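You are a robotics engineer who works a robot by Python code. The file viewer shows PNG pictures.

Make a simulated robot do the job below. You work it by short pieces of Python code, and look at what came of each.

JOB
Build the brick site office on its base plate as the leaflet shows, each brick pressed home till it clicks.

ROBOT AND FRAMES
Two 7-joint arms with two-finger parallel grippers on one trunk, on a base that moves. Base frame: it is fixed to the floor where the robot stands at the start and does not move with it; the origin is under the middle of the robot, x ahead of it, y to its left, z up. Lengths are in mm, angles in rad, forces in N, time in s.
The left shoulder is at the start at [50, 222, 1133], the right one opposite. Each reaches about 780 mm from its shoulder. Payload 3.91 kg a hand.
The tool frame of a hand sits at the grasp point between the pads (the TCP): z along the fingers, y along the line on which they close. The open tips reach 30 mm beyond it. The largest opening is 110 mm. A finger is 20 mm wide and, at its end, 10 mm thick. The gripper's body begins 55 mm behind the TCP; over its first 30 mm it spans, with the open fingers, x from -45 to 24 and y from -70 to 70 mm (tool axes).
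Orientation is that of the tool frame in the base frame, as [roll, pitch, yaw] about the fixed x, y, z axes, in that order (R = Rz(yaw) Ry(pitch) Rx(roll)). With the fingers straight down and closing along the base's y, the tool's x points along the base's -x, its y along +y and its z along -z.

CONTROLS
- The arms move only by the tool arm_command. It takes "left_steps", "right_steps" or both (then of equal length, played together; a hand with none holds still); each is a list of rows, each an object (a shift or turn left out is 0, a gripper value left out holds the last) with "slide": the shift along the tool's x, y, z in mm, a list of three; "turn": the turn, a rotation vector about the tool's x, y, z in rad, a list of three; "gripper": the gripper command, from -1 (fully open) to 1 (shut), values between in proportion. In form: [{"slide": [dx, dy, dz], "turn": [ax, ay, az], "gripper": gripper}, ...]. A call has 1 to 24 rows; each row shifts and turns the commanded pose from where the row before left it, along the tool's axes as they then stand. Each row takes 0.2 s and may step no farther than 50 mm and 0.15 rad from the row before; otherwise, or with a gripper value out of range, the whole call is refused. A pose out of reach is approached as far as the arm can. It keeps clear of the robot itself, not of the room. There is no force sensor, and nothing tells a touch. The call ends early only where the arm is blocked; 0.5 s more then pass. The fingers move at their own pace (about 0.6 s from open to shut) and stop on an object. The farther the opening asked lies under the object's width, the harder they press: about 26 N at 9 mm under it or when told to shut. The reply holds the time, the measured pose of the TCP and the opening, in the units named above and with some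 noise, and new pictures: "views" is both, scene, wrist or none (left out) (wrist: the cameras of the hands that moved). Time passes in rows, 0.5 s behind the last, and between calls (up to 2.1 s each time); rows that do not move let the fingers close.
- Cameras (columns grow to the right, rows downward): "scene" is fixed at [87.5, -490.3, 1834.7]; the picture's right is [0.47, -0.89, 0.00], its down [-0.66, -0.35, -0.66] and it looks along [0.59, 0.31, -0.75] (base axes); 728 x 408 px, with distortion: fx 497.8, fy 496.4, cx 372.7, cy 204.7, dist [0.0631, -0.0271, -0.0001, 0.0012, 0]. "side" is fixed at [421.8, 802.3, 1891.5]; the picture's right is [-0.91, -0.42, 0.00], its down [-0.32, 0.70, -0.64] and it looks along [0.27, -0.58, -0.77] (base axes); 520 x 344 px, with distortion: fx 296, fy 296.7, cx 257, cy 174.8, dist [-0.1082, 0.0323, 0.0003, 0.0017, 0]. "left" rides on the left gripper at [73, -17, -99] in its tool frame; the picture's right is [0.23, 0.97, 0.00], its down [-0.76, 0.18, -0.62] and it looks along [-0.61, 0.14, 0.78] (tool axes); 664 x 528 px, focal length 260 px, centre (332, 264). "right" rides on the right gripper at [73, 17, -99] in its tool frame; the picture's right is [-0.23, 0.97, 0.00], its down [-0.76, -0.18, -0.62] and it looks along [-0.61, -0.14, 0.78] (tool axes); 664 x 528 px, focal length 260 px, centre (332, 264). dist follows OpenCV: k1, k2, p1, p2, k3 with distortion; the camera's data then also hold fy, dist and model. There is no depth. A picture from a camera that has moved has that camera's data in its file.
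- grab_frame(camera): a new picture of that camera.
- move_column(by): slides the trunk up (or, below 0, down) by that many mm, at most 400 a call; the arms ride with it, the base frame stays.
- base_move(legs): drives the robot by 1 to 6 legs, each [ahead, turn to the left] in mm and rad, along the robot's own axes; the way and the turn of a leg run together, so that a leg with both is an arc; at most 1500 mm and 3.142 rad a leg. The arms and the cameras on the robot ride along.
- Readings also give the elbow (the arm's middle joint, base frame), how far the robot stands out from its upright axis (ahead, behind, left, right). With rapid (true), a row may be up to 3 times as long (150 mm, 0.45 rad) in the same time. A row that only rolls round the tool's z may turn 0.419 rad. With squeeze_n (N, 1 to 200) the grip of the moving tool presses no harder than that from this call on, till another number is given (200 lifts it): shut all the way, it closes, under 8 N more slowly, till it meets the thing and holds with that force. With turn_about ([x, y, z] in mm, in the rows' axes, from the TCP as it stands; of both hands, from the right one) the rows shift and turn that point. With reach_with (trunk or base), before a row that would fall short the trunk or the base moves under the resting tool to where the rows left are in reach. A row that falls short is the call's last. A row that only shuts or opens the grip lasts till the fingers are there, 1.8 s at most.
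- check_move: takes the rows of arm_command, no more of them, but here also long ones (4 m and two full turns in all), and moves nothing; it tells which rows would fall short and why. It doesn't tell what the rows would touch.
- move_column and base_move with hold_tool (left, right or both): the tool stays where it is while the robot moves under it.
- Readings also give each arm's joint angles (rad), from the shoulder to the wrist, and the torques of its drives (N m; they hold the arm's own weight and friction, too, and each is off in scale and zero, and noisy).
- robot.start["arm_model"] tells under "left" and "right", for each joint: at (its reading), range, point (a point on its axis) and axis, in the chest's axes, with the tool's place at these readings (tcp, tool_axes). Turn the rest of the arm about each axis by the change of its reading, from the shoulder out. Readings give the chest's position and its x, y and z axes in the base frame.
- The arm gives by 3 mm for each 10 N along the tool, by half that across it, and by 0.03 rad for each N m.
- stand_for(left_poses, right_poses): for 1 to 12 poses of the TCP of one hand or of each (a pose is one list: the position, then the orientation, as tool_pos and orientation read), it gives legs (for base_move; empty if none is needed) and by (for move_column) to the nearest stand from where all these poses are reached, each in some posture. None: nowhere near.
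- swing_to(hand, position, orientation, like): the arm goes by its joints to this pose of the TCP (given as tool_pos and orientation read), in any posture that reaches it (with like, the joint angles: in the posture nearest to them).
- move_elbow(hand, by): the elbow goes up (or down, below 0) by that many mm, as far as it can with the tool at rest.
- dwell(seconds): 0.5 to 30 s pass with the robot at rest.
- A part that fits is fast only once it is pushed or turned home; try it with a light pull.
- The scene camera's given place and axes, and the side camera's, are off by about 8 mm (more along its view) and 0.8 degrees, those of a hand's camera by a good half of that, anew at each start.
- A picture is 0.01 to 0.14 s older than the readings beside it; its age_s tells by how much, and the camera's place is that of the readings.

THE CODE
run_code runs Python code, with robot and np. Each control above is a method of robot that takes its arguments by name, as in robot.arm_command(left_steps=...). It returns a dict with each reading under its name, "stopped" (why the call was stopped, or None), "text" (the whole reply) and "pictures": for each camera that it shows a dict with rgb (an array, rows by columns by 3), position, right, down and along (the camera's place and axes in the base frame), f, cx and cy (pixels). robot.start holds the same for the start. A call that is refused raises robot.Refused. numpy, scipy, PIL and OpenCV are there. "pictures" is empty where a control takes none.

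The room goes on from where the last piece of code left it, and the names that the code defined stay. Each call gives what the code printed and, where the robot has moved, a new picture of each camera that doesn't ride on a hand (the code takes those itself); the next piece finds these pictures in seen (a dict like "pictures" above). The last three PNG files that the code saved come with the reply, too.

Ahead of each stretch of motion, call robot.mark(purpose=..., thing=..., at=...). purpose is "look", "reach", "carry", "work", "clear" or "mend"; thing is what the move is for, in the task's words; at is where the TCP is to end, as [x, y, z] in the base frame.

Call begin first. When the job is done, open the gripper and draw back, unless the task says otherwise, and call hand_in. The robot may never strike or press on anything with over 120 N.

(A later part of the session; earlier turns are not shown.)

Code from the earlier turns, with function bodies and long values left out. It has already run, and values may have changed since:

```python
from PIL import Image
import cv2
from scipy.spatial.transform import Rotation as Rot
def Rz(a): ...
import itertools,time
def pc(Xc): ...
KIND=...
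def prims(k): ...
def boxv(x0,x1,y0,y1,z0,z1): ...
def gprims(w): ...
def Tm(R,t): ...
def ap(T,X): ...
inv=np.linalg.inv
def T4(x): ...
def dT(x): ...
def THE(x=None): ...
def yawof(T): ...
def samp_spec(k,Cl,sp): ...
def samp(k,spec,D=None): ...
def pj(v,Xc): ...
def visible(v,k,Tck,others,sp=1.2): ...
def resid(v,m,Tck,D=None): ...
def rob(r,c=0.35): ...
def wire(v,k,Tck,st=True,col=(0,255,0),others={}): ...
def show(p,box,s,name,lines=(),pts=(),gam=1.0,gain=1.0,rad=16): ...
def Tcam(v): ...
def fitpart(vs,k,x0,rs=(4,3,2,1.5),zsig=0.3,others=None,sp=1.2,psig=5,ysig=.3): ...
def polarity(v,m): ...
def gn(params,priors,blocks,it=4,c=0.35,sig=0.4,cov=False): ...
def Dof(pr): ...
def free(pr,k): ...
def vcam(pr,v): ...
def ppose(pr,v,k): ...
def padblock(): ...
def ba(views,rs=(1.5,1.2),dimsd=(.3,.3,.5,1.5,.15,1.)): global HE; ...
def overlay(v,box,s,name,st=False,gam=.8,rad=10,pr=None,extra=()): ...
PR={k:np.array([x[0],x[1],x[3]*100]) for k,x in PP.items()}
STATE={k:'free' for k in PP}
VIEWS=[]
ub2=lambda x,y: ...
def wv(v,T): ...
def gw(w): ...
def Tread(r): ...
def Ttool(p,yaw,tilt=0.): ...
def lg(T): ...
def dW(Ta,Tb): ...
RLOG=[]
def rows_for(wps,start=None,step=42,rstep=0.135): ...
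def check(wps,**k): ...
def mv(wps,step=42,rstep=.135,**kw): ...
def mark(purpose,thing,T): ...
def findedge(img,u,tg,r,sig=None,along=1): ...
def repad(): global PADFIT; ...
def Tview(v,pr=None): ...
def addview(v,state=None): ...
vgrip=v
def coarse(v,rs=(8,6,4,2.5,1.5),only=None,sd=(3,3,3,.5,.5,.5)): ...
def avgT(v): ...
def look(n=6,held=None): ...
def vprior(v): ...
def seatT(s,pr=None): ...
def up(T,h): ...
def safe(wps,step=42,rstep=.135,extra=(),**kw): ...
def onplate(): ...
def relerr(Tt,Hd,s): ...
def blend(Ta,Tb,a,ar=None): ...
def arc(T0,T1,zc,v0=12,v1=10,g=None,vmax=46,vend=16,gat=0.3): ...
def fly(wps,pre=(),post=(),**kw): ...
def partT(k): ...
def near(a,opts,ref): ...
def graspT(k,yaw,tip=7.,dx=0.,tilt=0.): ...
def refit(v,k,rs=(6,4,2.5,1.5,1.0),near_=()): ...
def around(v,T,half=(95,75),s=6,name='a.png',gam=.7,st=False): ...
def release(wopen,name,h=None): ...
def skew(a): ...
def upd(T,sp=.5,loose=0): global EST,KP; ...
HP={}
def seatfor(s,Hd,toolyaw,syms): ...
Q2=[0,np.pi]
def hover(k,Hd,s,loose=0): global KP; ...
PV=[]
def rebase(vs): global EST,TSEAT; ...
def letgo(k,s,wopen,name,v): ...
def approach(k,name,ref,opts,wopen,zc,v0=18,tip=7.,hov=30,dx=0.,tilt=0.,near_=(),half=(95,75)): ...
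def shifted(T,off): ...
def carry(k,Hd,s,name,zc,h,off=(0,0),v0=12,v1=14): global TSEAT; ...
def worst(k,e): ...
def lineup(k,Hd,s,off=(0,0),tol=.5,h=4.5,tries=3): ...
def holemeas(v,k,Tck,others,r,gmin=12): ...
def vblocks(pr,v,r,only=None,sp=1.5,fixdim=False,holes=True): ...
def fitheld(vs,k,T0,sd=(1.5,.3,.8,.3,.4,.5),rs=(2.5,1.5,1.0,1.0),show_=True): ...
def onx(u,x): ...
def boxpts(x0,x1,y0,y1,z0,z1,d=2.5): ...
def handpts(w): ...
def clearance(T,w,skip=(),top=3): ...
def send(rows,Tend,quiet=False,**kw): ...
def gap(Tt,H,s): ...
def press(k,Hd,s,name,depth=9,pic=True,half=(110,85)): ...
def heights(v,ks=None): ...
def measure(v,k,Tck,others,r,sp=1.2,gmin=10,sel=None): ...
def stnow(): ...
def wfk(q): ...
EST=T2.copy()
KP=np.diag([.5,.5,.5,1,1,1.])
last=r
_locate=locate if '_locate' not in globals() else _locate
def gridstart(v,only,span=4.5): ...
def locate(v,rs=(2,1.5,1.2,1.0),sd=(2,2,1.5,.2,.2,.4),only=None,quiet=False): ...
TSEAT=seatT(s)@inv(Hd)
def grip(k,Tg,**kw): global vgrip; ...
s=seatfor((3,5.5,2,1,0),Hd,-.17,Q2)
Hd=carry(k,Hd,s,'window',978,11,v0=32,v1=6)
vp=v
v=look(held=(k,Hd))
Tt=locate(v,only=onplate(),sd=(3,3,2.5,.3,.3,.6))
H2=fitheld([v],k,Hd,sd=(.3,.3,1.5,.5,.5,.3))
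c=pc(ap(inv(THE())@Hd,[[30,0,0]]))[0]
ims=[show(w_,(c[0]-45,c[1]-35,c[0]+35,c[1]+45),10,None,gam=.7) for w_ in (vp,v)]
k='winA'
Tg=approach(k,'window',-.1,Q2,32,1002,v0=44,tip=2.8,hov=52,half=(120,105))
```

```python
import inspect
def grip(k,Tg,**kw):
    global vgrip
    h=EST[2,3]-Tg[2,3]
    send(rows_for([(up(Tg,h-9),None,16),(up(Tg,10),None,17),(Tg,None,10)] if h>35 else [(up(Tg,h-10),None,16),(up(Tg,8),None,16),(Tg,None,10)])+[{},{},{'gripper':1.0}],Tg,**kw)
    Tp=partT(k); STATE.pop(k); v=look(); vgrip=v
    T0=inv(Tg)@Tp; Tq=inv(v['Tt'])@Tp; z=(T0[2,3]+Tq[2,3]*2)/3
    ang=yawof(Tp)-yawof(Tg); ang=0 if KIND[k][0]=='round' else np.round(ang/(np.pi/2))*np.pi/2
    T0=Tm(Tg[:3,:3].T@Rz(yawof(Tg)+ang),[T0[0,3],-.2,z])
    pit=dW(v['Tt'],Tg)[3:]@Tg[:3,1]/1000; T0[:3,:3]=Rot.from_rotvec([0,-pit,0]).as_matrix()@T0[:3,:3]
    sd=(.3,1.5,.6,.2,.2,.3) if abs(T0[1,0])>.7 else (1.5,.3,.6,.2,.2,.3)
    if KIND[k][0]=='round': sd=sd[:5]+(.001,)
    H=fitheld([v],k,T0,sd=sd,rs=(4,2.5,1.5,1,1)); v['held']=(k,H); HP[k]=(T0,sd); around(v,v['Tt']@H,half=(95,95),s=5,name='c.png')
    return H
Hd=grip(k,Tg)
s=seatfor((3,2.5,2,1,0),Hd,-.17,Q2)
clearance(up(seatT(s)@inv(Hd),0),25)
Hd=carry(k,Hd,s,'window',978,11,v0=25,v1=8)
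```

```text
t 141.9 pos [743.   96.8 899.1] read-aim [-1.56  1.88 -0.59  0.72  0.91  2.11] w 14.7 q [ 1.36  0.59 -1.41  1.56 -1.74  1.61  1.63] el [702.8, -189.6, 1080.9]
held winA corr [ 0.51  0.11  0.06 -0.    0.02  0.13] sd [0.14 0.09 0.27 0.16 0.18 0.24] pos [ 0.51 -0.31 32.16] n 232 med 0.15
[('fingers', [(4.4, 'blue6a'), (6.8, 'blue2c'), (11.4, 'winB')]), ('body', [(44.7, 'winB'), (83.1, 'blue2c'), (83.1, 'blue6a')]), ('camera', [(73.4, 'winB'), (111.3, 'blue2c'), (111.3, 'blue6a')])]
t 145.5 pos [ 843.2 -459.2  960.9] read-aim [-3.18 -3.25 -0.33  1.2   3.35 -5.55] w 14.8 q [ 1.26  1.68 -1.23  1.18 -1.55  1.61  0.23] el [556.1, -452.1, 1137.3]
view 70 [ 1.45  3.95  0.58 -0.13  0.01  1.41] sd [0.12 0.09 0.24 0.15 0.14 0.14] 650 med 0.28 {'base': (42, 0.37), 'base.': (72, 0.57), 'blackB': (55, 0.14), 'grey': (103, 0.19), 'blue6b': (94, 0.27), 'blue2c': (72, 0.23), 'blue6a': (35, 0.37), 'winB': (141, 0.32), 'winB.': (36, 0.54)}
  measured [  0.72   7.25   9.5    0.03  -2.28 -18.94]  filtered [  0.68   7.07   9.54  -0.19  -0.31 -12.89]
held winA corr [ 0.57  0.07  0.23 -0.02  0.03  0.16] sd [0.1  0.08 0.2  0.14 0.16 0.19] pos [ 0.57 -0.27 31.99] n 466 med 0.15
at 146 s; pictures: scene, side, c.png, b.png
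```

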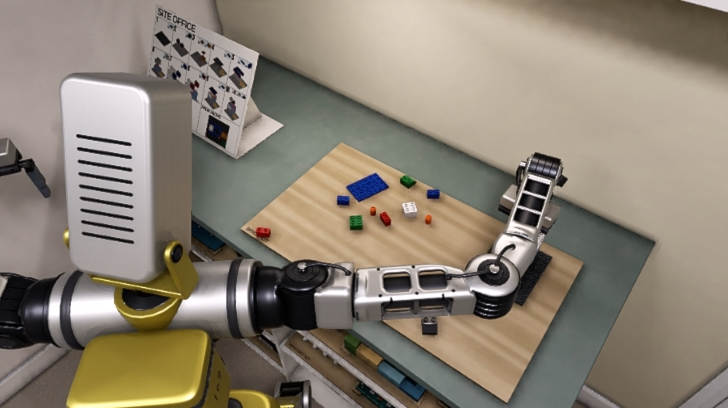

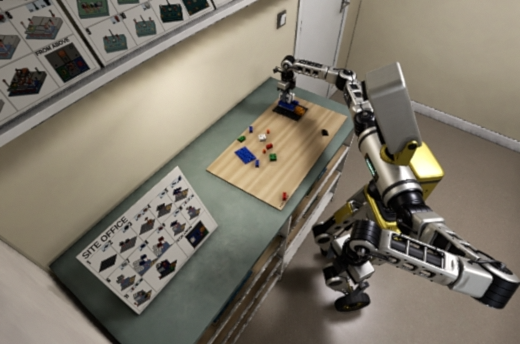

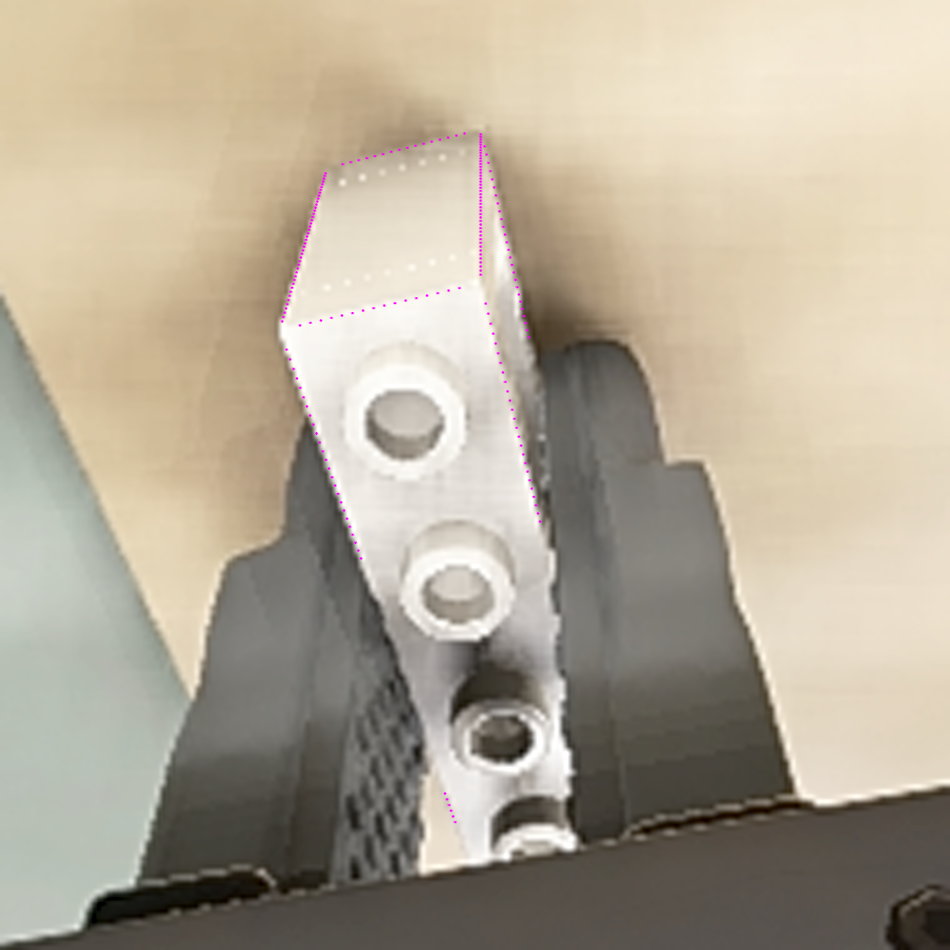

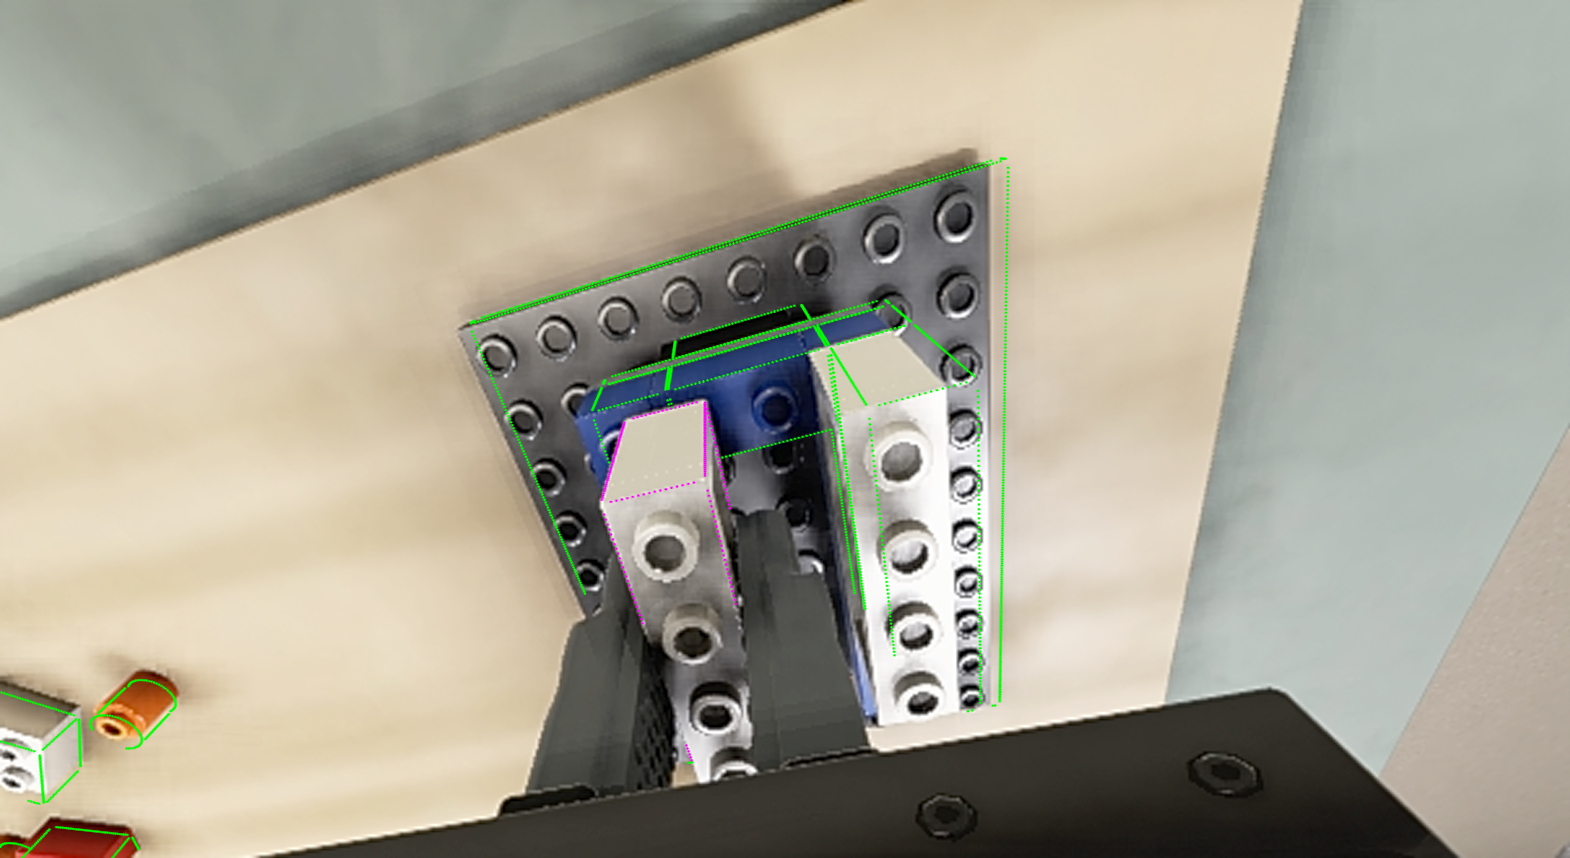

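```python
lib15=r'''
def gridcands(v,only,span=5,nc=5):
    key='v'+v['id']; ci=inv(vcam(PR,v)); Ts={k:ci@ppose(PR,v,k) for k in v['state']}; oth=dict(Ts)
    if 'held' in v: oth[v['held'][0]]=inv(THE())@v['held'][1]
    Xs=[];Ds=[]
    for k in Ts:
        if only and k not in only: continue
        spec=visible(v,k,Ts[k],oth,2.0)
        if len(spec): X,Dd=samp(k,spec); Xs.append(ap(Ts[k],X)); Ds.append(Dd@Ts[k][:3,:3].T)
        m=holemeas(v,k,Ts[k],oth,1.2,gmin=-1)
        if m: Xs.append(ap(Ts[k],m['X'])); Ds.append(np.c_[-m['Cc'][:,1],m['Cc'][:,0],m['Cc'][:,2]]@Ts[k][:3,:3].T)
    X=np.vstack(Xs); Dd=np.vstack(Ds); u=pc(X); tg=pc(X+.3*Dd)-u; tg/=np.linalg.norm(tg,axis=1)[:,None]+1e-9; n=np.c_[-tg[:,1],tg[:,0]]
    im=np.sqrt(v['rgb'].astype(np.float32)); gx=cv2.Sobel(im,-1,1,0); gy=cv2.Sobel(im,-1,0,1); Xt=ap(THE(),X); Ci=inv(THE()); best=[]
    for a_ in (-2,-1,0,1,2):
        for dx in np.arange(-span,span+.1,.5):
            for dy in np.arange(-span,span+.1,.5):
                q=pc(ap(Ci,(Xt-[dx,dy,0])@Rz(a_/100))).astype(np.float32); a=cv2.remap(gx,q[:,:1],q[:,1:],cv2.INTER_LINEAR)[:,0]; b=cv2.remap(gy,q[:,:1],q[:,1:],cv2.INTER_LINEAR)[:,0]
                best.append((np.minimum(np.linalg.norm(a*n[:,:1]+b*n[:,1:],axis=1),12).mean(),dx,dy,a_))
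    out=[]
    for c in sorted(best,reverse=True):
        if all(np.hypot(c[1]-o[1],c[2]-o[2])>1.1 for o in out): out.append(c)
        if len(out)==nc: break
    return out
def locate(v,rs=(1.5,1.2,1.0),sd=(3,3,1.5,.2,.2,1.),only=None,quiet=False):
    key='v'+v['id']; PR[key]=np.zeros(6); res=[]
    for c in gridcands(v,only,nc=3):
        PR[key]=np.array([c[1],c[2],0,0,0,c[3]],float); _locate(v,rs=(2,1.5),sd=sd,only=only,quiet=True)
        bl=vblocks(PR,v,1.2,only=only,fixdim=True,sp=1.2); res.append((sum((b[1].m['w']*(np.abs(b[1](PR))<.4)).sum() for b in bl),PR[key].copy(),c))
    res.sort(key=lambda a:-a[0]); PR[key]=res[0][1]
    if not quiet: print('starts',[(round(a[0]),a[1][[0,1,5]].round(1).tolist()) for a in res])
    return _locate(v,rs=rs,sd=sd,only=only,quiet=quiet)
def hover(k,Hd,s,loose=0):
    global KP
    v=look(held=(k,Hd)); Tt=locate(v,only=onplate()); KP[:3,:3]+=np.eye(3)*.3; upd(Tt,.35,loose); PV.append(v)
    print('  measured',relerr(Tt,Hd,s),' filtered',relerr(EST,Hd,s)); return v,Tt
'''
open('lib15.py','w').write(lib15); exec(lib15)
v=VIEWS[-1]; t0=time.time(); Tt=locate(v,only=onplate()); print(time.time()-t0)
Hd=fitheld([v,vgrip],k,*HP[k]); TSEAT=seatT(s)@inv(Hd); print(relerr(Tt,Hd,s))
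EST=RLOG[-1][0].copy(); KP=np.diag([16,16,4,1,1,9.]); upd(Tt,.35); print(relerr(EST,Hd,s))
overlay(v,(220,40,470,300),5,'b.png',gam=.7)
```

```text
starts [(374, [1.5, 3.9, 1.8]), (359, [1.7, 4.3, 2.0]), (334, [1.6, 2.5, 2.0])]
view 70 [ 1.45  4.05  0.96 -0.04 -0.03  1.8 ] sd [0.11 0.09 0.24 0.15 0.14 0.14] 662 med 0.23 {'base': (40, 0.29), 'base.': (77, 0.56), 'blackB': (53, 0.13), 'grey': (101, 0.14), 'blue6b': (101, 0.23), 'blue2c': (75, 0.27), 'blue6a': (35, 0.33), 'winB': (145, 0.32), 'winB.': (35, 0.37)}
6.980743646621704
held winA corr [ 0.57  0.07  0.23 -0.02  0.03  0.16] sd [0.1  0.08 0.2  0.14 0.16 0.19] pos [ 0.57 -0.27 31.99] n 466 med 0.15
[  0.67   7.36   9.29  -0.63  -2.72 -22.5 ]
[  0.58   7.33   9.35   0.12  -0.24 -19.35]
at 146 s; pictures: b.png
```

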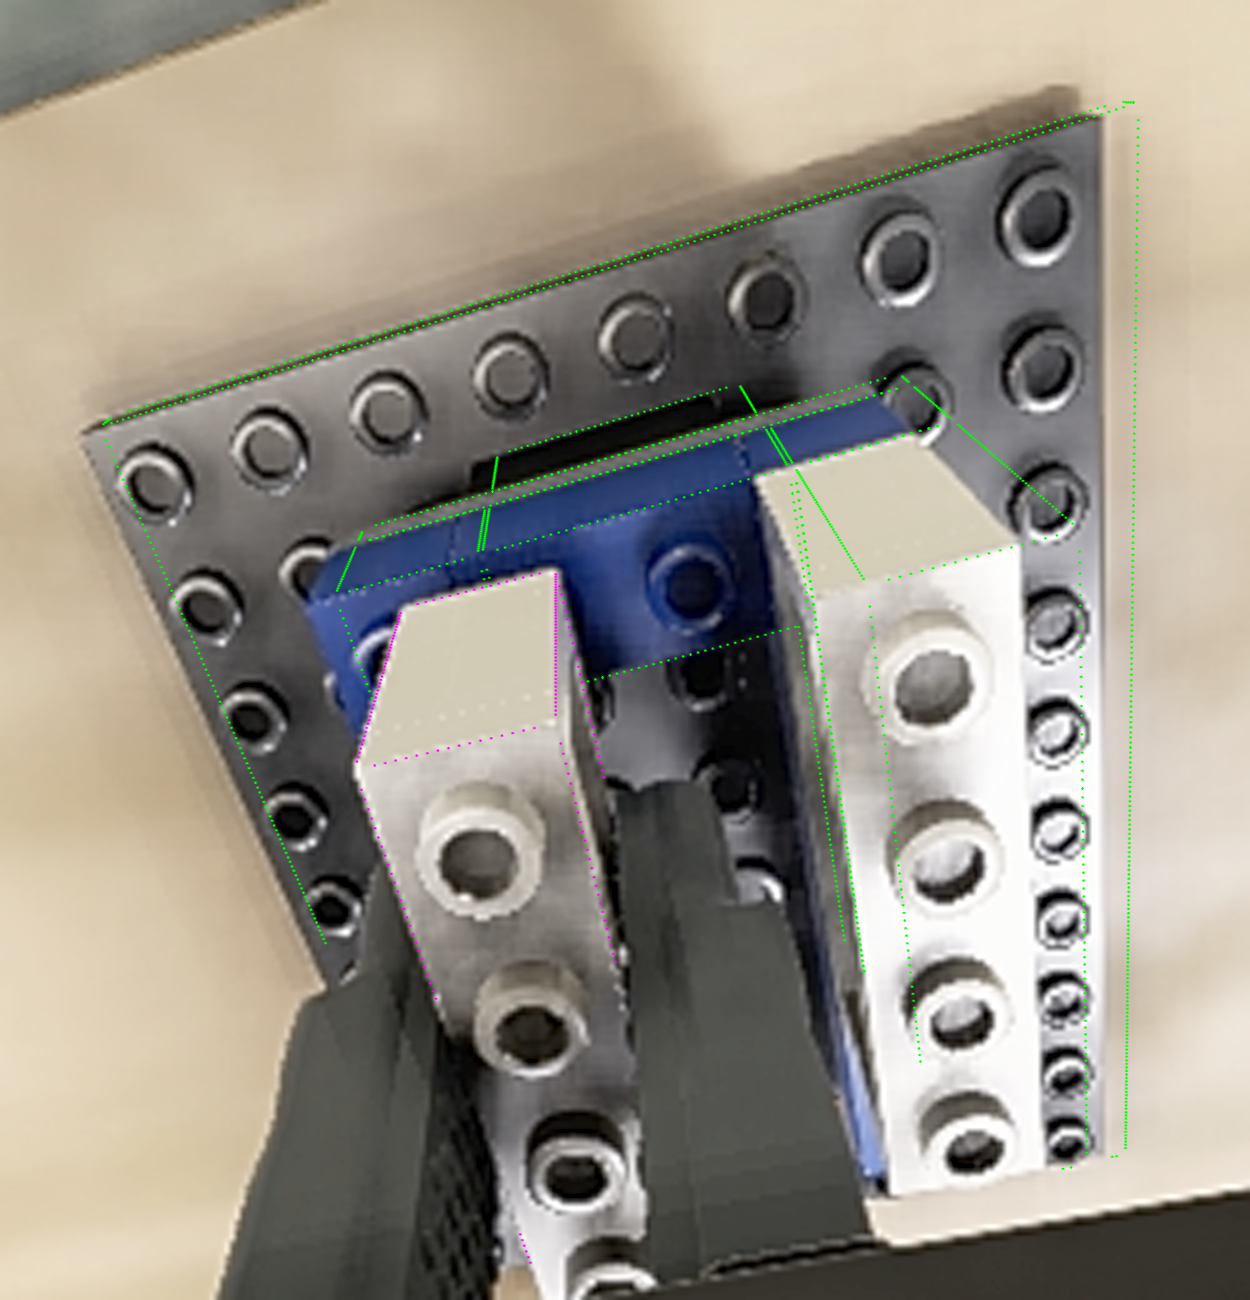

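```python
_gc=gridcands
def gridcands(v,only,span=5,nc=5): return _gc(v,only,span=SPAN[0],nc=nc)
SPAN=[12]
Tt=locate(v,only=onplate(),sd=(10,10,1.5,.2,.2,3)); SPAN[0]=6
print(relerr(Tt,Hd,s)); heights(v)
overlay(v,(220,40,470,300),5,'b.png',gam=.7)
```

```text
starts [(621, [1.7, 7.6, 1.7]), (610, [1.8, 7.9, 1.7]), (403, [1.2, 8.1, -0.0])]
view 70 [ 1.71  7.66  0.21  0.03 -0.15  1.76] sd [0.08 0.07 0.11 0.08 0.11 0.08] 992 med 0.25 {'base': (202, 0.16), 'base.': (139, 0.33), 'blackB': (70, 0.13), 'grey': (104, 0.13), 'blue6b': (80, 0.26), 'blue2c': (95, 0.19), 'blue2c.': (11, 0.16), 'blue6a': (65, 0.38), 'winB': (191, 0.54), 'winB.': (35, 0.52)}
[  0.47  10.96  10.04  -1.41  -3.92 -22.08]
    blackB dz -0.19 +- 0.53 tilt [ 3.8 -0.1] n 105
    grey dz 0.21 +- 0.47 tilt [1.3 2.5] n 156
    blue6b dz -0.14 +- 0.61 tilt [-2.5  0.7] n 136
    blue2c dz -0.32 +- 0.38 tilt [ 0.1 -0. ] n 154
    blue6a dz 0.02 +- 0.58 tilt [ 2.7 -2.8] n 94
    winB dz -0.29 +- 0.25 tilt [-11.2  -0.6] n 335
at 146 s; pictures: b.png
```

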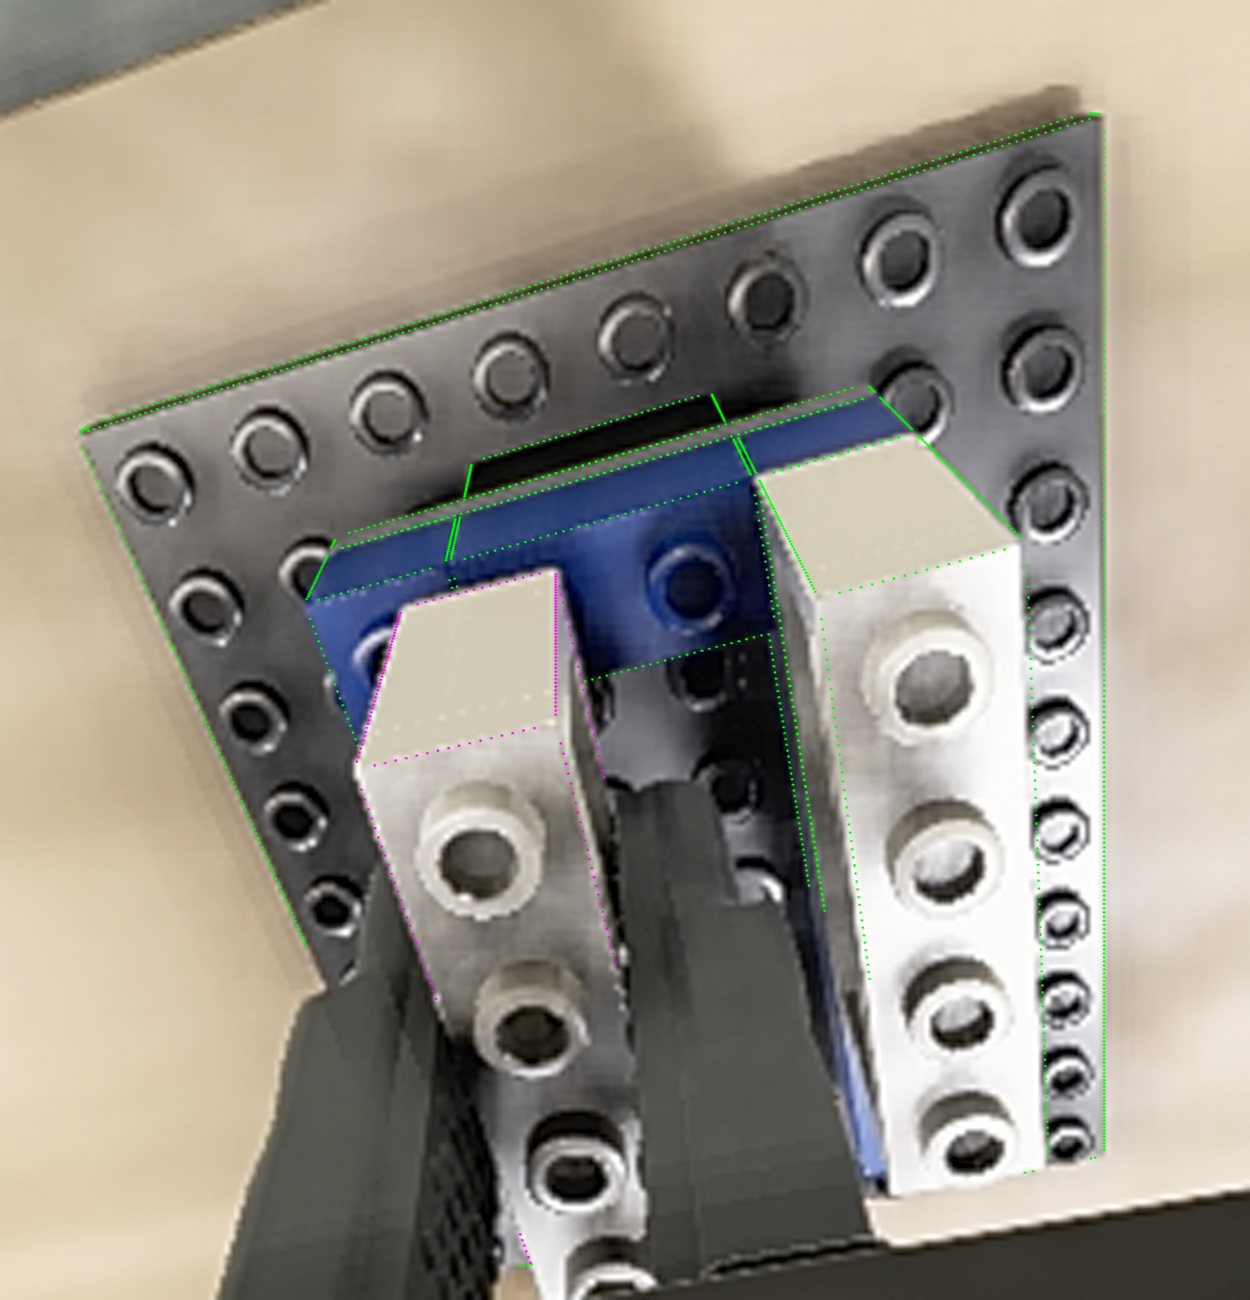

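```python
import inspect
print(np.round(relerr(Tt,Hd,s),2))
print('EST',np.round(EST[:3,3],2),'RLOG',np.round(RLOG[-1][0][:3,3],2),'Tt',np.round(Tt[:3,3],2), 'read', np.round(Tread(last)[:3,3],2))
EST=RLOG[-1][0].copy(); KP=np.diag([100,100,4,1,1,100.]); upd(Tt,.35)
print('EST',np.round(EST[:3,3],2), np.round(relerr(EST,Hd,s),2))
print(PR['base'])
PV.clear(); rebase([v])
print(PR['base'], np.round(EST[:3,3],2), np.round(relerr(EST,Hd,s),2))
import dis
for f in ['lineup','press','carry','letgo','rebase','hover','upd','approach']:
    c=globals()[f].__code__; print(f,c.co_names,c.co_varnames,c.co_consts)
```

```text
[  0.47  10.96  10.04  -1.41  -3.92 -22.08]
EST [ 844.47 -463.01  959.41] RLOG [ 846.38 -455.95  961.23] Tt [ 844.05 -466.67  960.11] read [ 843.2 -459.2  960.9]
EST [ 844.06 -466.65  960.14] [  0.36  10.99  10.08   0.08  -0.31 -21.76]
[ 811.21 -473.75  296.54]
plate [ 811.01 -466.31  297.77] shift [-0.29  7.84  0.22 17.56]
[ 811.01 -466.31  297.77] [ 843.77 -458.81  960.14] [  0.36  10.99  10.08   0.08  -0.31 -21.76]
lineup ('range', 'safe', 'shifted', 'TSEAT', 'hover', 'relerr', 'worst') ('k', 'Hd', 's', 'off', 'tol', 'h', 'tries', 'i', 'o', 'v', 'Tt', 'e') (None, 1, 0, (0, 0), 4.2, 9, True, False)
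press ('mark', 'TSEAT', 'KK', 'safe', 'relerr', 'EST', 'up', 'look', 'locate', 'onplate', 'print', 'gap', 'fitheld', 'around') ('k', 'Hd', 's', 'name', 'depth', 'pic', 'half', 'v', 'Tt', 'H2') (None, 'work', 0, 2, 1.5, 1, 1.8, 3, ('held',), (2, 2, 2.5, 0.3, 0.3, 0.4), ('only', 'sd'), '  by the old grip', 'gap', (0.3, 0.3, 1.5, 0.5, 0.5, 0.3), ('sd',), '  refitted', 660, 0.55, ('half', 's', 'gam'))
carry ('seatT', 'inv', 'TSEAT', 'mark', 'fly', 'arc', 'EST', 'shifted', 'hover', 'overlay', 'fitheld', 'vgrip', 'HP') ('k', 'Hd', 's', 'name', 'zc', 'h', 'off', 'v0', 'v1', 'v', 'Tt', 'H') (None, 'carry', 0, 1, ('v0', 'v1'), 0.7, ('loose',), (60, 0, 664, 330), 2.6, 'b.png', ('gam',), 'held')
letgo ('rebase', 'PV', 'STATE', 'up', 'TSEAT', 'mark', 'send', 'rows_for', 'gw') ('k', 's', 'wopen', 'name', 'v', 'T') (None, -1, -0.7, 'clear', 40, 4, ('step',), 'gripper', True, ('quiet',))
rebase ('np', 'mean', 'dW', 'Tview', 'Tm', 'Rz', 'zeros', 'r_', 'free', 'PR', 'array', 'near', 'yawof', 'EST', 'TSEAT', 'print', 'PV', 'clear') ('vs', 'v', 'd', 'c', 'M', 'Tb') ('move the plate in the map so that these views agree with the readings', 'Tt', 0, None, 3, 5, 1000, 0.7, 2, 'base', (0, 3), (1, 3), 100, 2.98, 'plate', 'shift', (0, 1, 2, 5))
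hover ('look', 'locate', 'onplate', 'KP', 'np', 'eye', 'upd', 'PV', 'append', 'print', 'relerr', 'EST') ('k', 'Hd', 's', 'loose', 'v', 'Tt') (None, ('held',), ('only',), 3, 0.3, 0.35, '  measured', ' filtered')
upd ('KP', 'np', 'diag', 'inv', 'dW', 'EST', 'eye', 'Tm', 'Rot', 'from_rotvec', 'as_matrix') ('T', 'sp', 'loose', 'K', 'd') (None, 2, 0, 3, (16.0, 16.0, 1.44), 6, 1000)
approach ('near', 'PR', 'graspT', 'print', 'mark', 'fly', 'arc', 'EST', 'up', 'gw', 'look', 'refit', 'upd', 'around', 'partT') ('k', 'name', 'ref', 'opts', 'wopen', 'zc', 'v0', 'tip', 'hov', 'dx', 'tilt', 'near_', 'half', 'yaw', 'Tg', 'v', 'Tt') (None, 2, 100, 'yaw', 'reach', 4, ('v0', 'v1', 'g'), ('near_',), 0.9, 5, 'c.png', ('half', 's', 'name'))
at 146 s; pictures: none, as the robot has not moved
```

```python
def rough(f):
    out=[]
    for ins in dis.get_instructions(f):
        if ins.opname in('RESUME','PUSH_NULL','PRECALL','CACHE','COPY','NOP'): continue
        out.append((ins.opname.replace('LOAD_','L').replace('STORE_','S').replace('BUILD_','B')[:9].lower()+':'+str(ins.argrepr or (ins.arg if ins.arg is not None else ''))))
    print(f.__name__,' '.join(out)); print()
for f in [lineup,shifted,safe,press,carry,letgo,arc,fly]: rough(f)
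```

```text
:'  refitted' lglobal:relerr + NULL lfast_lfa:Tt, H2 lfast:s call:3 lconst:'gap' lglobal:gap + NULL lfast_lfa:Tt, H2 lfast:s call:3 call:4 pop_top: lfast:pic to_bool: pop_jump_:to L3 lglobal:around + NULL lfast_lfa:v, Tt lfast:Hd binary_op:@ lfast:half lconst:660 lfast:half lconst:0 binary_su: binary_op:/ lconst:0.55 lconst:('half', 's', 'gam') call_kw:5 pop_top: lfast_lfa:v, Tt btuple:2 return_va:

carry lglobal:seatT + NULL lfast:s call:1 lglobal:inv + NULL lfast:Hd call:1 binary_op:@ sglobal:TSEAT lglobal:mark + NULL lconst:'carry' lfast:name lglobal:TSEAT call:3 pop_top: lglobal:fly + NULL lglobal:arc + NULL lglobal:EST lglobal:shifted + NULL lglobal:TSEAT lfast:off lconst:0 binary_su: lfast:off lconst:1 binary_su: lfast:h blist:3 call:2 lfast_lfa:zc, v0 lfast:v1 lconst:('v0', 'v1') call_kw:5 call:1 pop_top: lglobal:hover + NULL lfast_lfa:k, Hd lfast:s lconst:0.7 lconst:('loose',) call_kw:4 unpack_se:2 sfast_sfa:v, Tt lglobal:overlay + NULL lfast:v lconst:(60, 0, 664, 330) lconst:2.6 lconst:'b.png' lconst:0.7 lconst:('gam',) call_kw:5 pop_top: lglobal:fitheld + NULL lfast:v lglobal:vgrip blist:2 lfast:k blist:2 lglobal:HP lfast:k binary_su: list_exte:1 call_intr:INTRINSIC_LIST_TO_TUPLE call_func:0 sfast:H lglobal:seatT + NULL lfast:s call:1 lglobal:inv + NULL lfast:H call:1 binary_op:@ sglobal:TSEAT lfast_lfa:k, H btuple:2 lfast:v lconst:'held' ssubscr: lfast:H return_va:

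letgo lglobal:rebase + NULL lglobal:PV lconst:-1 lconst:None binary_sl: lfast:v blist:1 binary_op:+ call:1 pop_top: lfast:s lglobal:STATE lfast:k ssubscr: lglobal:up + NULL lglobal:TSEAT lconst:-0.7 call:2 sfast:T lglobal:mark + NULL lconst:'clear' lfast:name lglobal:up + NULL lfast:T lconst:40 call:2 call:3 pop_top: lglobal:send + NULL lglobal:rows_for + NULL lfast:T lconst:None btuple:2 blist:1 lconst:4 lconst:('step',) call_kw:2 bmap:0 lconst:'gripper' lglobal:gw + NULL lfast:wopen call:1 bmap:1 blist:2 binary_op:+ lfast:T lconst:True lconst:('quiet',) call_kw:3 return_va:

arc make_cell:t lfast:T0 lconst:None lconst:3 bslice:2 lconst:3 btuple:2 binary_su: lfast:T1 lconst:None lconst:3 bslice:2 lconst:3 btuple:2 binary_su: sfast_sfa:P1, P0_ lglobal:np lattr:array + NULL|self blist:0 lconst:(0, 0, 1.0) list_exte:1 call:1 sfast:Z lglobal:max + NULL lfast_lfa:zc, P0_ lconst:2 binary_su: lfast:v0 binary_op:+ lfast:P1 lconst:2 binary_su: lfast:v1 binary_op:+ call:3 sfast:zc lfast_lfa:P0_, v0 lfast:Z binary_op:* binary_op:+ sfast:A_ lglobal:np lattr:r_ lfast:P0_ lconst:None lconst:2 binary_sl: lfast:zc btuple:2 binary_su: sfast:B_ lglobal:np lattr:r_ lfast:P1 lconst:None lconst:2 binary_sl: lfast:zc btuple:2 binary_su: sfast_lfa:C_, P1 lfast_lfa:v1, Z binary_op:* binary_op:+ sfast:D_ lglobal:np lattr:linalg lattr:norm + NULL|self lfast_lfa:C_, B_ binary_op:- call:1 sfast:L lfast_lfa:C_, B_ binary_op:- lglobal:max + NULL lfast:L lconst:1e-06 call:2 binary_op:/ sfast:d lglobal:min + NULL lfast:L lconst:2 binary_op:/ lconst:55 call:2 sfast:r lglobal:np lattr:linspace + NULL|self lconst:0 lconst:1 lconst:40 call:3 lconst:None lconst:None bslice:2 lconst:None btuple:2 binary_su: sderef:t lfast:t btuple:1 lconst:<code object <lambda> at 0x7f3027687cf0, file "<string>", line 5> make_func: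 set_funct:closure sfast:bz lfast:t btuple:1 lconst:<code object <lambda> at 0x7f30273ed290, file "<string>", line 5> make_func: set_funct:closure sfast:ln_ lglobal:np lattr:vstack + NULL|self lfast:ln_ lfast_lfa:P0_, A_ call:2 lfast:bz lfast_lfa:A_, B_ lfast:B_ lfast:r lfast:d binary_op:* binary_op:+ call:3 lfast:ln_ lfast:B_ lfast:r lfast:d binary_op:* binary_op:+ lfast:C_ lfast:r lfast:d binary_op:* binary_op:- call:2 lfast:bz lfast:C_ lfast:r lfast:d binary_op:* binary_op:- lfast_lfa:C_, D_ call:3 lfast:ln_ lfast_lfa:D_, P1 call:2 blist:5 call:1 sfast:Q lglobal:np lattr:r_ lconst:0 lglobal:np lattr:cumsum + NULL|self lglobal:np lattr:linalg lattr:norm + NULL|self lglobal:np lattr:diff + NULL|self lfast:Q lconst:0 lconst:('axis',) call_kw:2 lconst:1 lconst:('axis',) call_kw:2 call:1 btuple:2 binary_su: sfast:s lglobal:np lattr:clip + NULL|self lfast:s lfast:v0 binary_op:- lglobal:max + NULL lfast:s lconst:-1 binary_su: lfast:v0 binary_op:- lfast:v1 binary_op:- lconst:1e-06 call:2 binary_op:/ lconst:0 lconst:1 call:3 sfast:fr lglobal:TURN to_bool: pop_jump_:to L1 lglobal:TURN lconst:0 binary_su: jump_forw:to L2 lconst:None sfast:dy lglobal:Rot lattr:from_matrix + NULL|self lfast:T0 lconst:None lconst:3 bslice:2 lconst:None lconst:3 bslice:2 btuple:2 binary_su: lattr:T lfast:T1 lconst:None lconst:3 bslice:2 lconst:None lconst:3 bslice:2 btuple:2 binary_su: binary_op:@ call:1 lattr:as_rotvec + NULL|self call:0 sfast:rv lglobal:np lattr:minimum + NULL|self lfast:vmax lglobal:np lattr:minimum + NULL|self lfast:vend lconst:0.6 lfast:s binary_op:* binary_op:+ lfast:vend lconst:0.5 lfast:s lconst:-1 binary_su: lfast:s binary_op:- binary_op:* binary_op:+ call:2 call:2 sfast:vel lglobal:np lattr:maximum + NULL|self lglobal:np lattr:diff + NULL|self lfast:s call:1 lfast:vel lconst:1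 lconst:None binary_sl: binary_op:/ lglobal:np lattr:diff + NULL|self lfast:fr call:1 lglobal:np lattr:linalg lattr:norm + NULL|self lfast:rv call:1 binary_op:* lconst:0.14 binary_op:/ call:2 sfast:dt lglobal:np lattr:r_ lconst:0 lglobal:np lattr:cumsum + NULL|self lfast:dt lconst:1e-09 binary_op:+ call:1 btuple:2 binary_su: sfast:tt lglobal:int + NULL lglobal:np lattr:ceil + NULL|self lfast:tt lconst:-1 binary_su: call:1 call:1 sfast:n blist:0 sfast:out lglobal:np lattr:linspace + NULL|self lconst:0 lfast:tt lconst:-1 binary_su: lfast:n lconst:1 binary_op:+ call:3 lconst:1 lconst:None binary_sl: get_iter: for_iter:to L8 sfast:q lglobal:np lattr:interp + NULL|self lfast:q lfast:tt lfast:fr call:3 sfast:f lglobal:np lattr:array + NULL|self lglobal:range + NULL lconst:3 call:1 get_iter: lfast_and:i swap:2 blist:0 swap:2 get_iter: for_iter:to L5 sfast:i lglobal:np lattr:interp + NULL|self lfast:q lfast:tt lfast:Q lconst:None lconst:None bslice:2 lfast:i btuple:2 binary_su: call:3 list_appe:2 jump_back:to L4 end_for: pop_top: swap:2 sfast:i call:1 sfast:p lfast:out lattr:append + NULL|self lglobal:Tm + NULL lfast:T0 lconst:None lconst:3 bslice:2 lconst:None lconst:3 bslice:2 btuple:2 binary_su: lglobal:Rot lattr:from_rotvec + NULL|self lfast:rv lfast:f binary_op:* call:1 lattr:as_matrix + NULL|self call:0 binary_op:@ lfast:p call:2 lfast:f lfast:gat compare_o:bool(>=) pop_jump_:to L6 lfast:g jump_forw:to L7 lconst:None btuple:2 call:1 pop_top: jump_back:to L3 end_for: pop_top: lfast:out return_va: swap:2 pop_top: swap:2 sfast:i reraise:0

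fly lglobal:list + NULL lfast:pre call:1 lglobal:rows_for + NULL lfast:wps lconst:49.5 lconst:0.149 lconst:('step', 'rstep') call_kw:3 binary_op:+ lglobal:list + NULL lfast:post call:1 binary_op:+ sfast:rows lglobal:len + NULL lfast:rows call:1 lconst:24 compare_o:bool(>) pop_jump_:to L2 lglobal:len + NULL lfast:wps call:1 lconst:2 binary_op:// sfast:k lglobal:robot lattr:check_move + NULL|self lglobal:rows_for + NULL lfast:wps lconst:1 lconst:None lconst:2 bslice:3 binary_su: lfast:wps lconst:-1 lconst:None binary_sl: binary_op:+ lconst:200 lconst:1 lconst:('step', 'rstep') call_kw:3 lconst:('right_steps',) call_kw:1 lconst:'text' binary_su: sfast:c lconst:'every row is in reach' lfast:c contains_:1 pop_jump_:to L1 lglobal:RuntimeError + NULL lfast:c call:1 raise_var:1 lglobal:fly + NULL lfast:wps lconst:None lfast:k binary_sl: lfast:pre lconst:True lconst:('quiet',) call_kw:3 pop_top: lglobal:fly + NULL lfast_lfa:wps, k lconst:None binary_sl: lconst:() lfast:post btuple:3 bmap:0 lfast:kw dict_merg:1 call_func:1 return_va: lglobal:robot lattr:check_move + NULL|self lfast:rows lconst:('right_steps',) call_kw:1 lconst:'text' binary_su: sfast:c lconst:'every row is in reach' lfast:c contains_:1 pop_jump_:to L3 lglobal:RuntimeError + NULL lfast:c call:1 raise_var:1 lglobal:send + NULL lfast_lfa:rows, wps lconst:-1 binary_su: lconst:0 binary_su: btuple:2 bmap:0 lfast:kw dict_merg:1 call_func:1 return_va:
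at 146 s; pictures: none, as the robot has not moved
```

```python
for f in [lineup,shifted,safe,press]: rough(f)
```

```text
lineup lglobal:range + NULL lfast:tries lconst:1 binary_op:+ call:1 get_iter: for_iter:to L7 sfast:i lfast:i lconst:0 compare_o:bool(==) pop_jump_:to L2 lfast:off jump_forw:to L3 lconst:(0, 0) sfast:o lglobal:safe + NULL lglobal:shifted + NULL lglobal:TSEAT lfast:o lconst:0 binary_su: lfast:o lconst:1 binary_su: lfast:i lconst:0 compare_o:bool(==) pop_jump_:to L4 lfast:h jump_forw:to L5 lconst:4.2 blist:3 call:2 lconst:None lconst:9 btuple:3 blist:1 call:1 pop_top: lglobal:hover + NULL lfast_lfa:k, Hd lfast:s call:3 unpack_se:2 sfast_sfa:v, Tt lglobal:relerr + NULL lfast_lfa:Tt, Hd lfast:s call:3 sfast:e lglobal:worst + NULL lfast_lfa:k, e call:2 lfast:tol compare_o:bool(<) pop_jump_:to L6 jump_back:to L1 pop_top: return_co:True end_for: pop_top: return_co:False

shifted lfast:T lattr:copy + NULL|self call:0 sfast_lfa:T, T lconst:None lconst:3 bslice:2 lconst:3 btuple:2 binary_su: lglobal:free + NULL lglobal:PR lconst:'base' call:2 lconst:None lconst:3 bslice:2 lconst:None lconst:3 bslice:2 btuple:2 binary_su: lglobal:np lattr:array + NULL|self lfast:off lglobal:float call:2 binary_op:@ binary_op:+= swap:3 swap:2 ssubscr: lfast:T return_va:

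safe lglobal:rows_for + NULL lfast_lfa:wps, step lfast:rstep lconst:('step', 'rstep') call_kw:3 lglobal:list + NULL lfast:extra call:1 binary_op:+ sfast:rows lglobal:robot lattr:check_move + NULL|self lfast:rows lconst:None lconst:24 binary_sl: lconst:('right_steps',) call_kw:1 lconst:'text' binary_su: sfast:t lconst:'every row is in reach' lfast:t contains_:1 pop_jump_:to L1 lglobal:RuntimeError + NULL lfast:t call:1 raise_var:1 lglobal:send + NULL lfast_lfa:rows, wps lconst:-1 binary_su: lconst:0 binary_su: btuple:2 bmap:0 lfast:kw dict_merg:1 call_func:1 return_va:

press lglobal:mark + NULL lconst:'work' lfast:name lglobal:TSEAT call:3 pop_top: lfast:k lglobal:KK lconst:0 ssubscr: lglobal:safe + NULL lglobal:relerr + NULL lglobal:EST lfast_lfa:Hd, s call:3 lconst:2 binary_su: lconst:1.5 compare_o:bool(>) pop_jump_:to L1 lglobal:up + NULL lglobal:TSEAT lconst:1 call:2 lconst:None lconst:1.8 btuple:3 blist:1 jump_forw:to L2 blist:0 lglobal:up + NULL lglobal:TSEAT lfast:depth unary_neg: call:2 lconst:None lconst:3 btuple:3 blist:1 binary_op:+ call:1 pop_top: lglobal:look + NULL lfast_lfa:k, Hd btuple:2 lconst:('held',) call_kw:1 sfast:v lglobal:locate + NULL lfast:v lglobal:onplate + NULL call:0 lconst:(2, 2, 2.5, 0.3, 0.3, 0.4) lconst:('only', 'sd') call_kw:3 sfast:Tt lglobal:print + NULL lconst:'  by the old grip' lglobal:relerr + NULL lfast_lfa:Tt, Hd lfast:s call:3 lconst:'gap' lglobal:gap + NULL lfast_lfa:Tt, Hd lfast:s call:3 call:4 pop_top: lglobal:fitheld + NULL lfast:v blist:1 lfast_lfa:k, Hd lconst:(0.3, 0.3, 1.5, 0.5, 0.5, 0.3) lconst:('sd',) call_kw:4 sfast:H2 lglobal:print + NULL lconst:'  refitted' lglobal:relerr + NULL lfast_lfa:Tt, H2 lfast:s call:3 lconst:'gap' lglobal:gap + NULL lfast_lfa:Tt, H2 lfast:s call:3 call:4 pop_top: lfast:pic to_bool: pop_jump_:to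 L3 lglobal:around + NULL lfast_lfa:v, Tt lfast:Hd binary_op:@ lfast:half lconst:660 lfast:half lconst:0 binary_su: binary_op:/ lconst:0.55 lconst:('half', 's', 'gam') call_kw:5 pop_top: lfast_lfa:v, Tt btuple:2 return_va:
at 146 s; pictures: none, as the robot has not moved
```

```python
TSEAT=seatT(s)@inv(Hd)
mark('carry','window',TSEAT)
safe([(shifted(TSEAT,(0,0,9.5)),None,6),(shifted(TSEAT,(0,0,4.8)),None,5)])
v,Tt=hover(k,Hd,s,loose=.3)
overlay(v,(60,0,664,330),2.6,'b.png',gam=.7)
print(worst(k,relerr(Tt,Hd,s)))
```

```text
t 146.6 pos [ 844.9 -445.6  953.8] read-aim [-1.01  2.44 -1.06 -0.81 -1.3  12.51] w 14.8 q [ 1.25  1.67 -1.24  1.22 -1.54  1.59  0.25] el [557.3, -451.8, 1138.2]
starts [(728, [0.0, 0.4, 0.8]), (728, [0.1, 0.4, 0.9]), (713, [0.0, 0.2, 0.8])]
view 71 [ 0.03  0.36 -0.17  0.09 -0.19  0.85] sd [0.07 0.06 0.11 0.08 0.11 0.09] 1026 med 0.18 {'base': (98, 0.07), 'base.': (118, 0.22), 'blackB': (68, 0.13), 'grey': (104, 0.08), 'grey.': (24, 0.19), 'blue6b': (151, 0.18), 'blue2c': (113, 0.26), 'blue2c.': (23, 0.25), 'blue6a': (49, 0.19), 'winB': (244, 0.33), 'winB.': (34, 0.58)}
  measured [ 0.42 -2.31  4.19 -0.91 -0.77  3.72]  filtered [ 0.33 -1.85  4.33 -0.06 -0.05  2.07]
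2.440273592865347
at 147 s; pictures: scene, side, b.png
```

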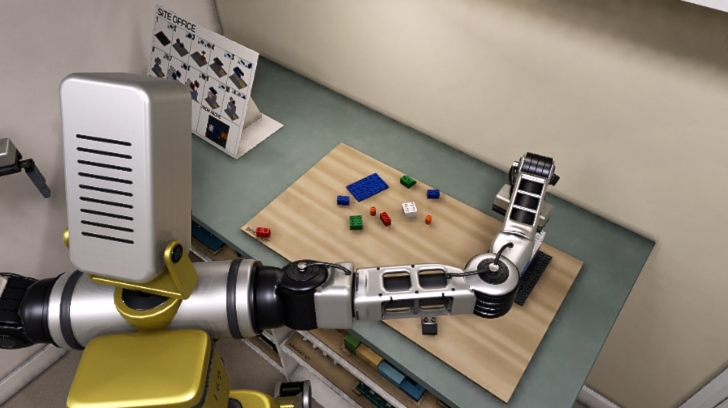

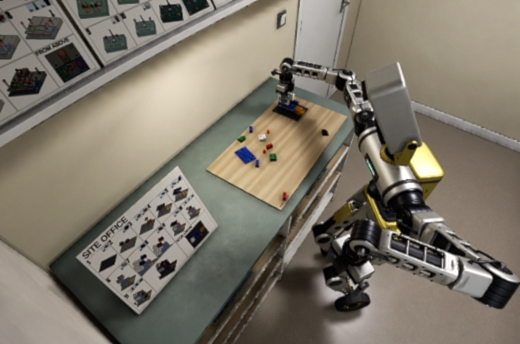

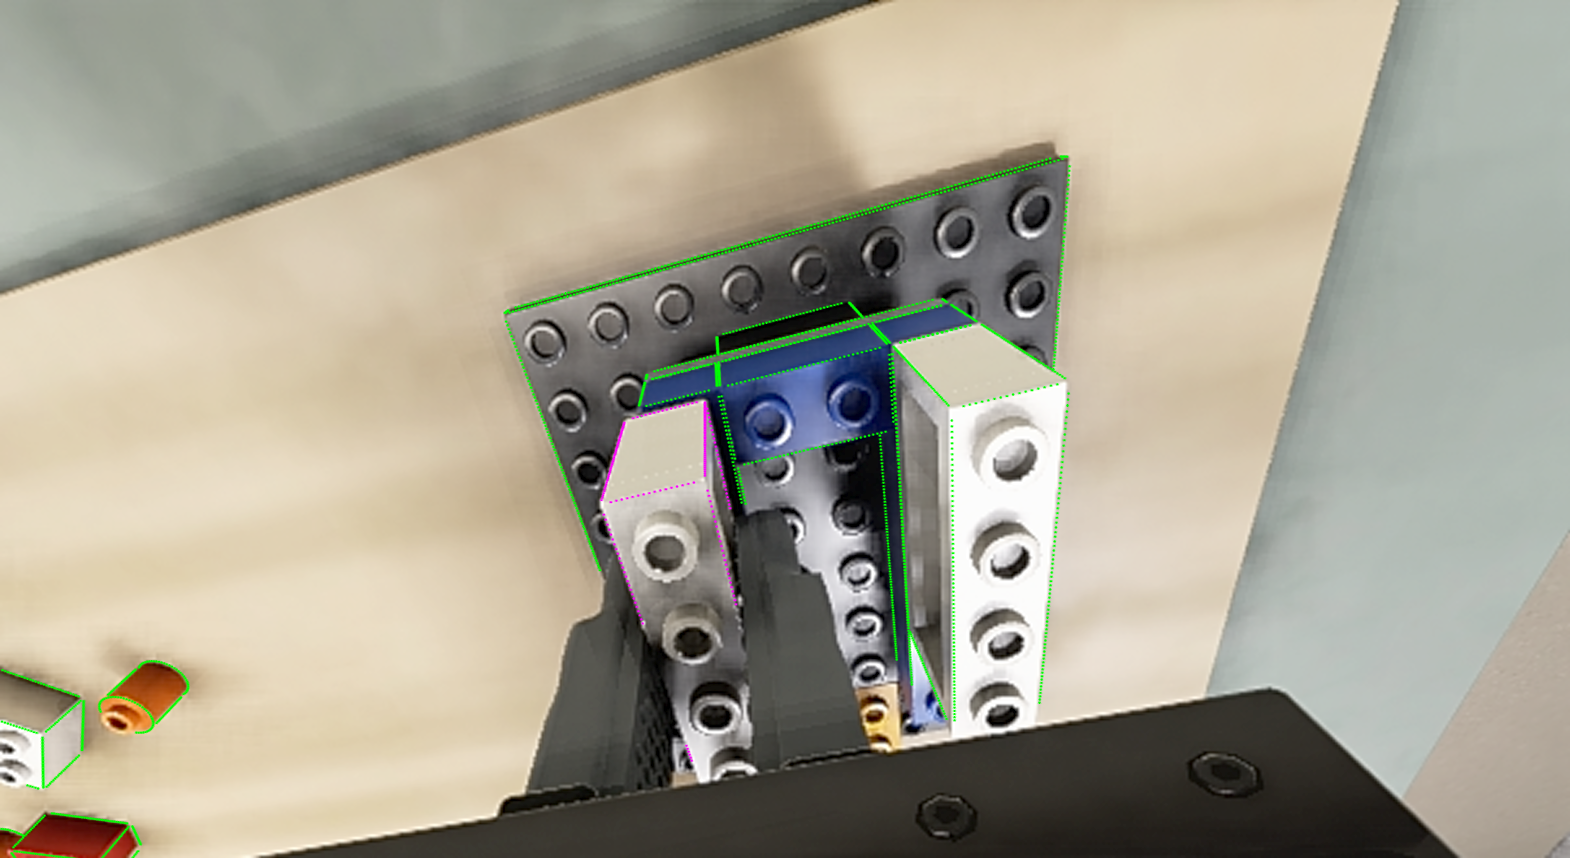

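```python
upd(Tt,.2)
ok=lineup(k,Hd,s,tol=.7,h=4.4,tries=2)
print(ok)
if ok:
    v,Tt=press(k,Hd,s,'window',depth=9.5)
```

```text
t 147.2 pos [ 846.2 -448.9  953.7] read-aim [ 0.29 -0.86 -0.76 -1.16 -2.25  4.51] w 14.8 q [ 1.25  1.67 -1.24  1.2  -1.54  1.59  0.25] el [556.9, -452.4, 1135.2]
starts [(752, [-0.7, 0.6, 0.9]), (742, [-0.7, 0.6, 0.9]), (527, [-0.7, -0.1, 0.8])]
view 72 [-0.66  0.58 -0.26  0.19 -0.14  0.83] sd [0.07 0.06 0.11 0.08 0.11 0.09] 1033 med 0.18 {'base': (103, 0.07), 'base.': (131, 0.24), 'blackB': (69, 0.15), 'grey': (106, 0.1), 'grey.': (12, 0.29), 'blue6b': (153, 0.2), 'blue2c': (103, 0.2), 'blue2c.': (23, 0.28), 'blue6a': (45, 0.11), 'winB': (255, 0.34), 'winB.': (33, 0.5)}
  measured [ 0.18  0.04  4.16 -1.6  -0.79 -4.82]  filtered [ 0.12  0.06  4.22 -0.08 -0.04 -1.29]
True
t 148.5 pos [ 845.5 -446.6  949.9] read-aim [-0.41  1.44  9.34 -0.97 -8.36  3.51] w 14.8 q [ 1.23  1.67 -1.25  1.2  -1.53  1.57  0.25] el [558.2, -453.3, 1135.8]
starts [(699, [0.1, 1.6, 0.7]), (698, [0.1, 1.7, 0.7]), (504, [0.0, 0.9, 0.5])]
view 73 [ 0.08  1.6  -0.31  0.32 -0.21  0.65] sd [0.07 0.06 0.11 0.09 0.12 0.08] 1001 med 0.17 {'base': (101, 0.05), 'base.': (130, 0.24), 'blackB': (68, 0.12), 'grey': (105, 0.08), 'grey.': (10, 0.31), 'blue6b': (144, 0.17), 'blue2c': (110, 0.26), 'blue2c.': (20, 0.41), 'blue6a': (49, 0.16), 'winB': (231, 0.31), 'winB.': (33, 0.5)}
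  by the old grip [ 0.07  0.07 -0.01 -4.24  6.18 -2.71] gap 0.06
held winA corr [-0.    0.02  0.1   0.06  0.05  0.06] sd [0.13 0.11 0.29 0.25 0.31 0.22] pos [ 0.56 -0.3  31.88] n 236 med 0.14
  refitted [ 0.08  0.05  0.09 -4.87  5.63 -2.06] gap 0.17
at 149 s; pictures: scene, side, a.png
```

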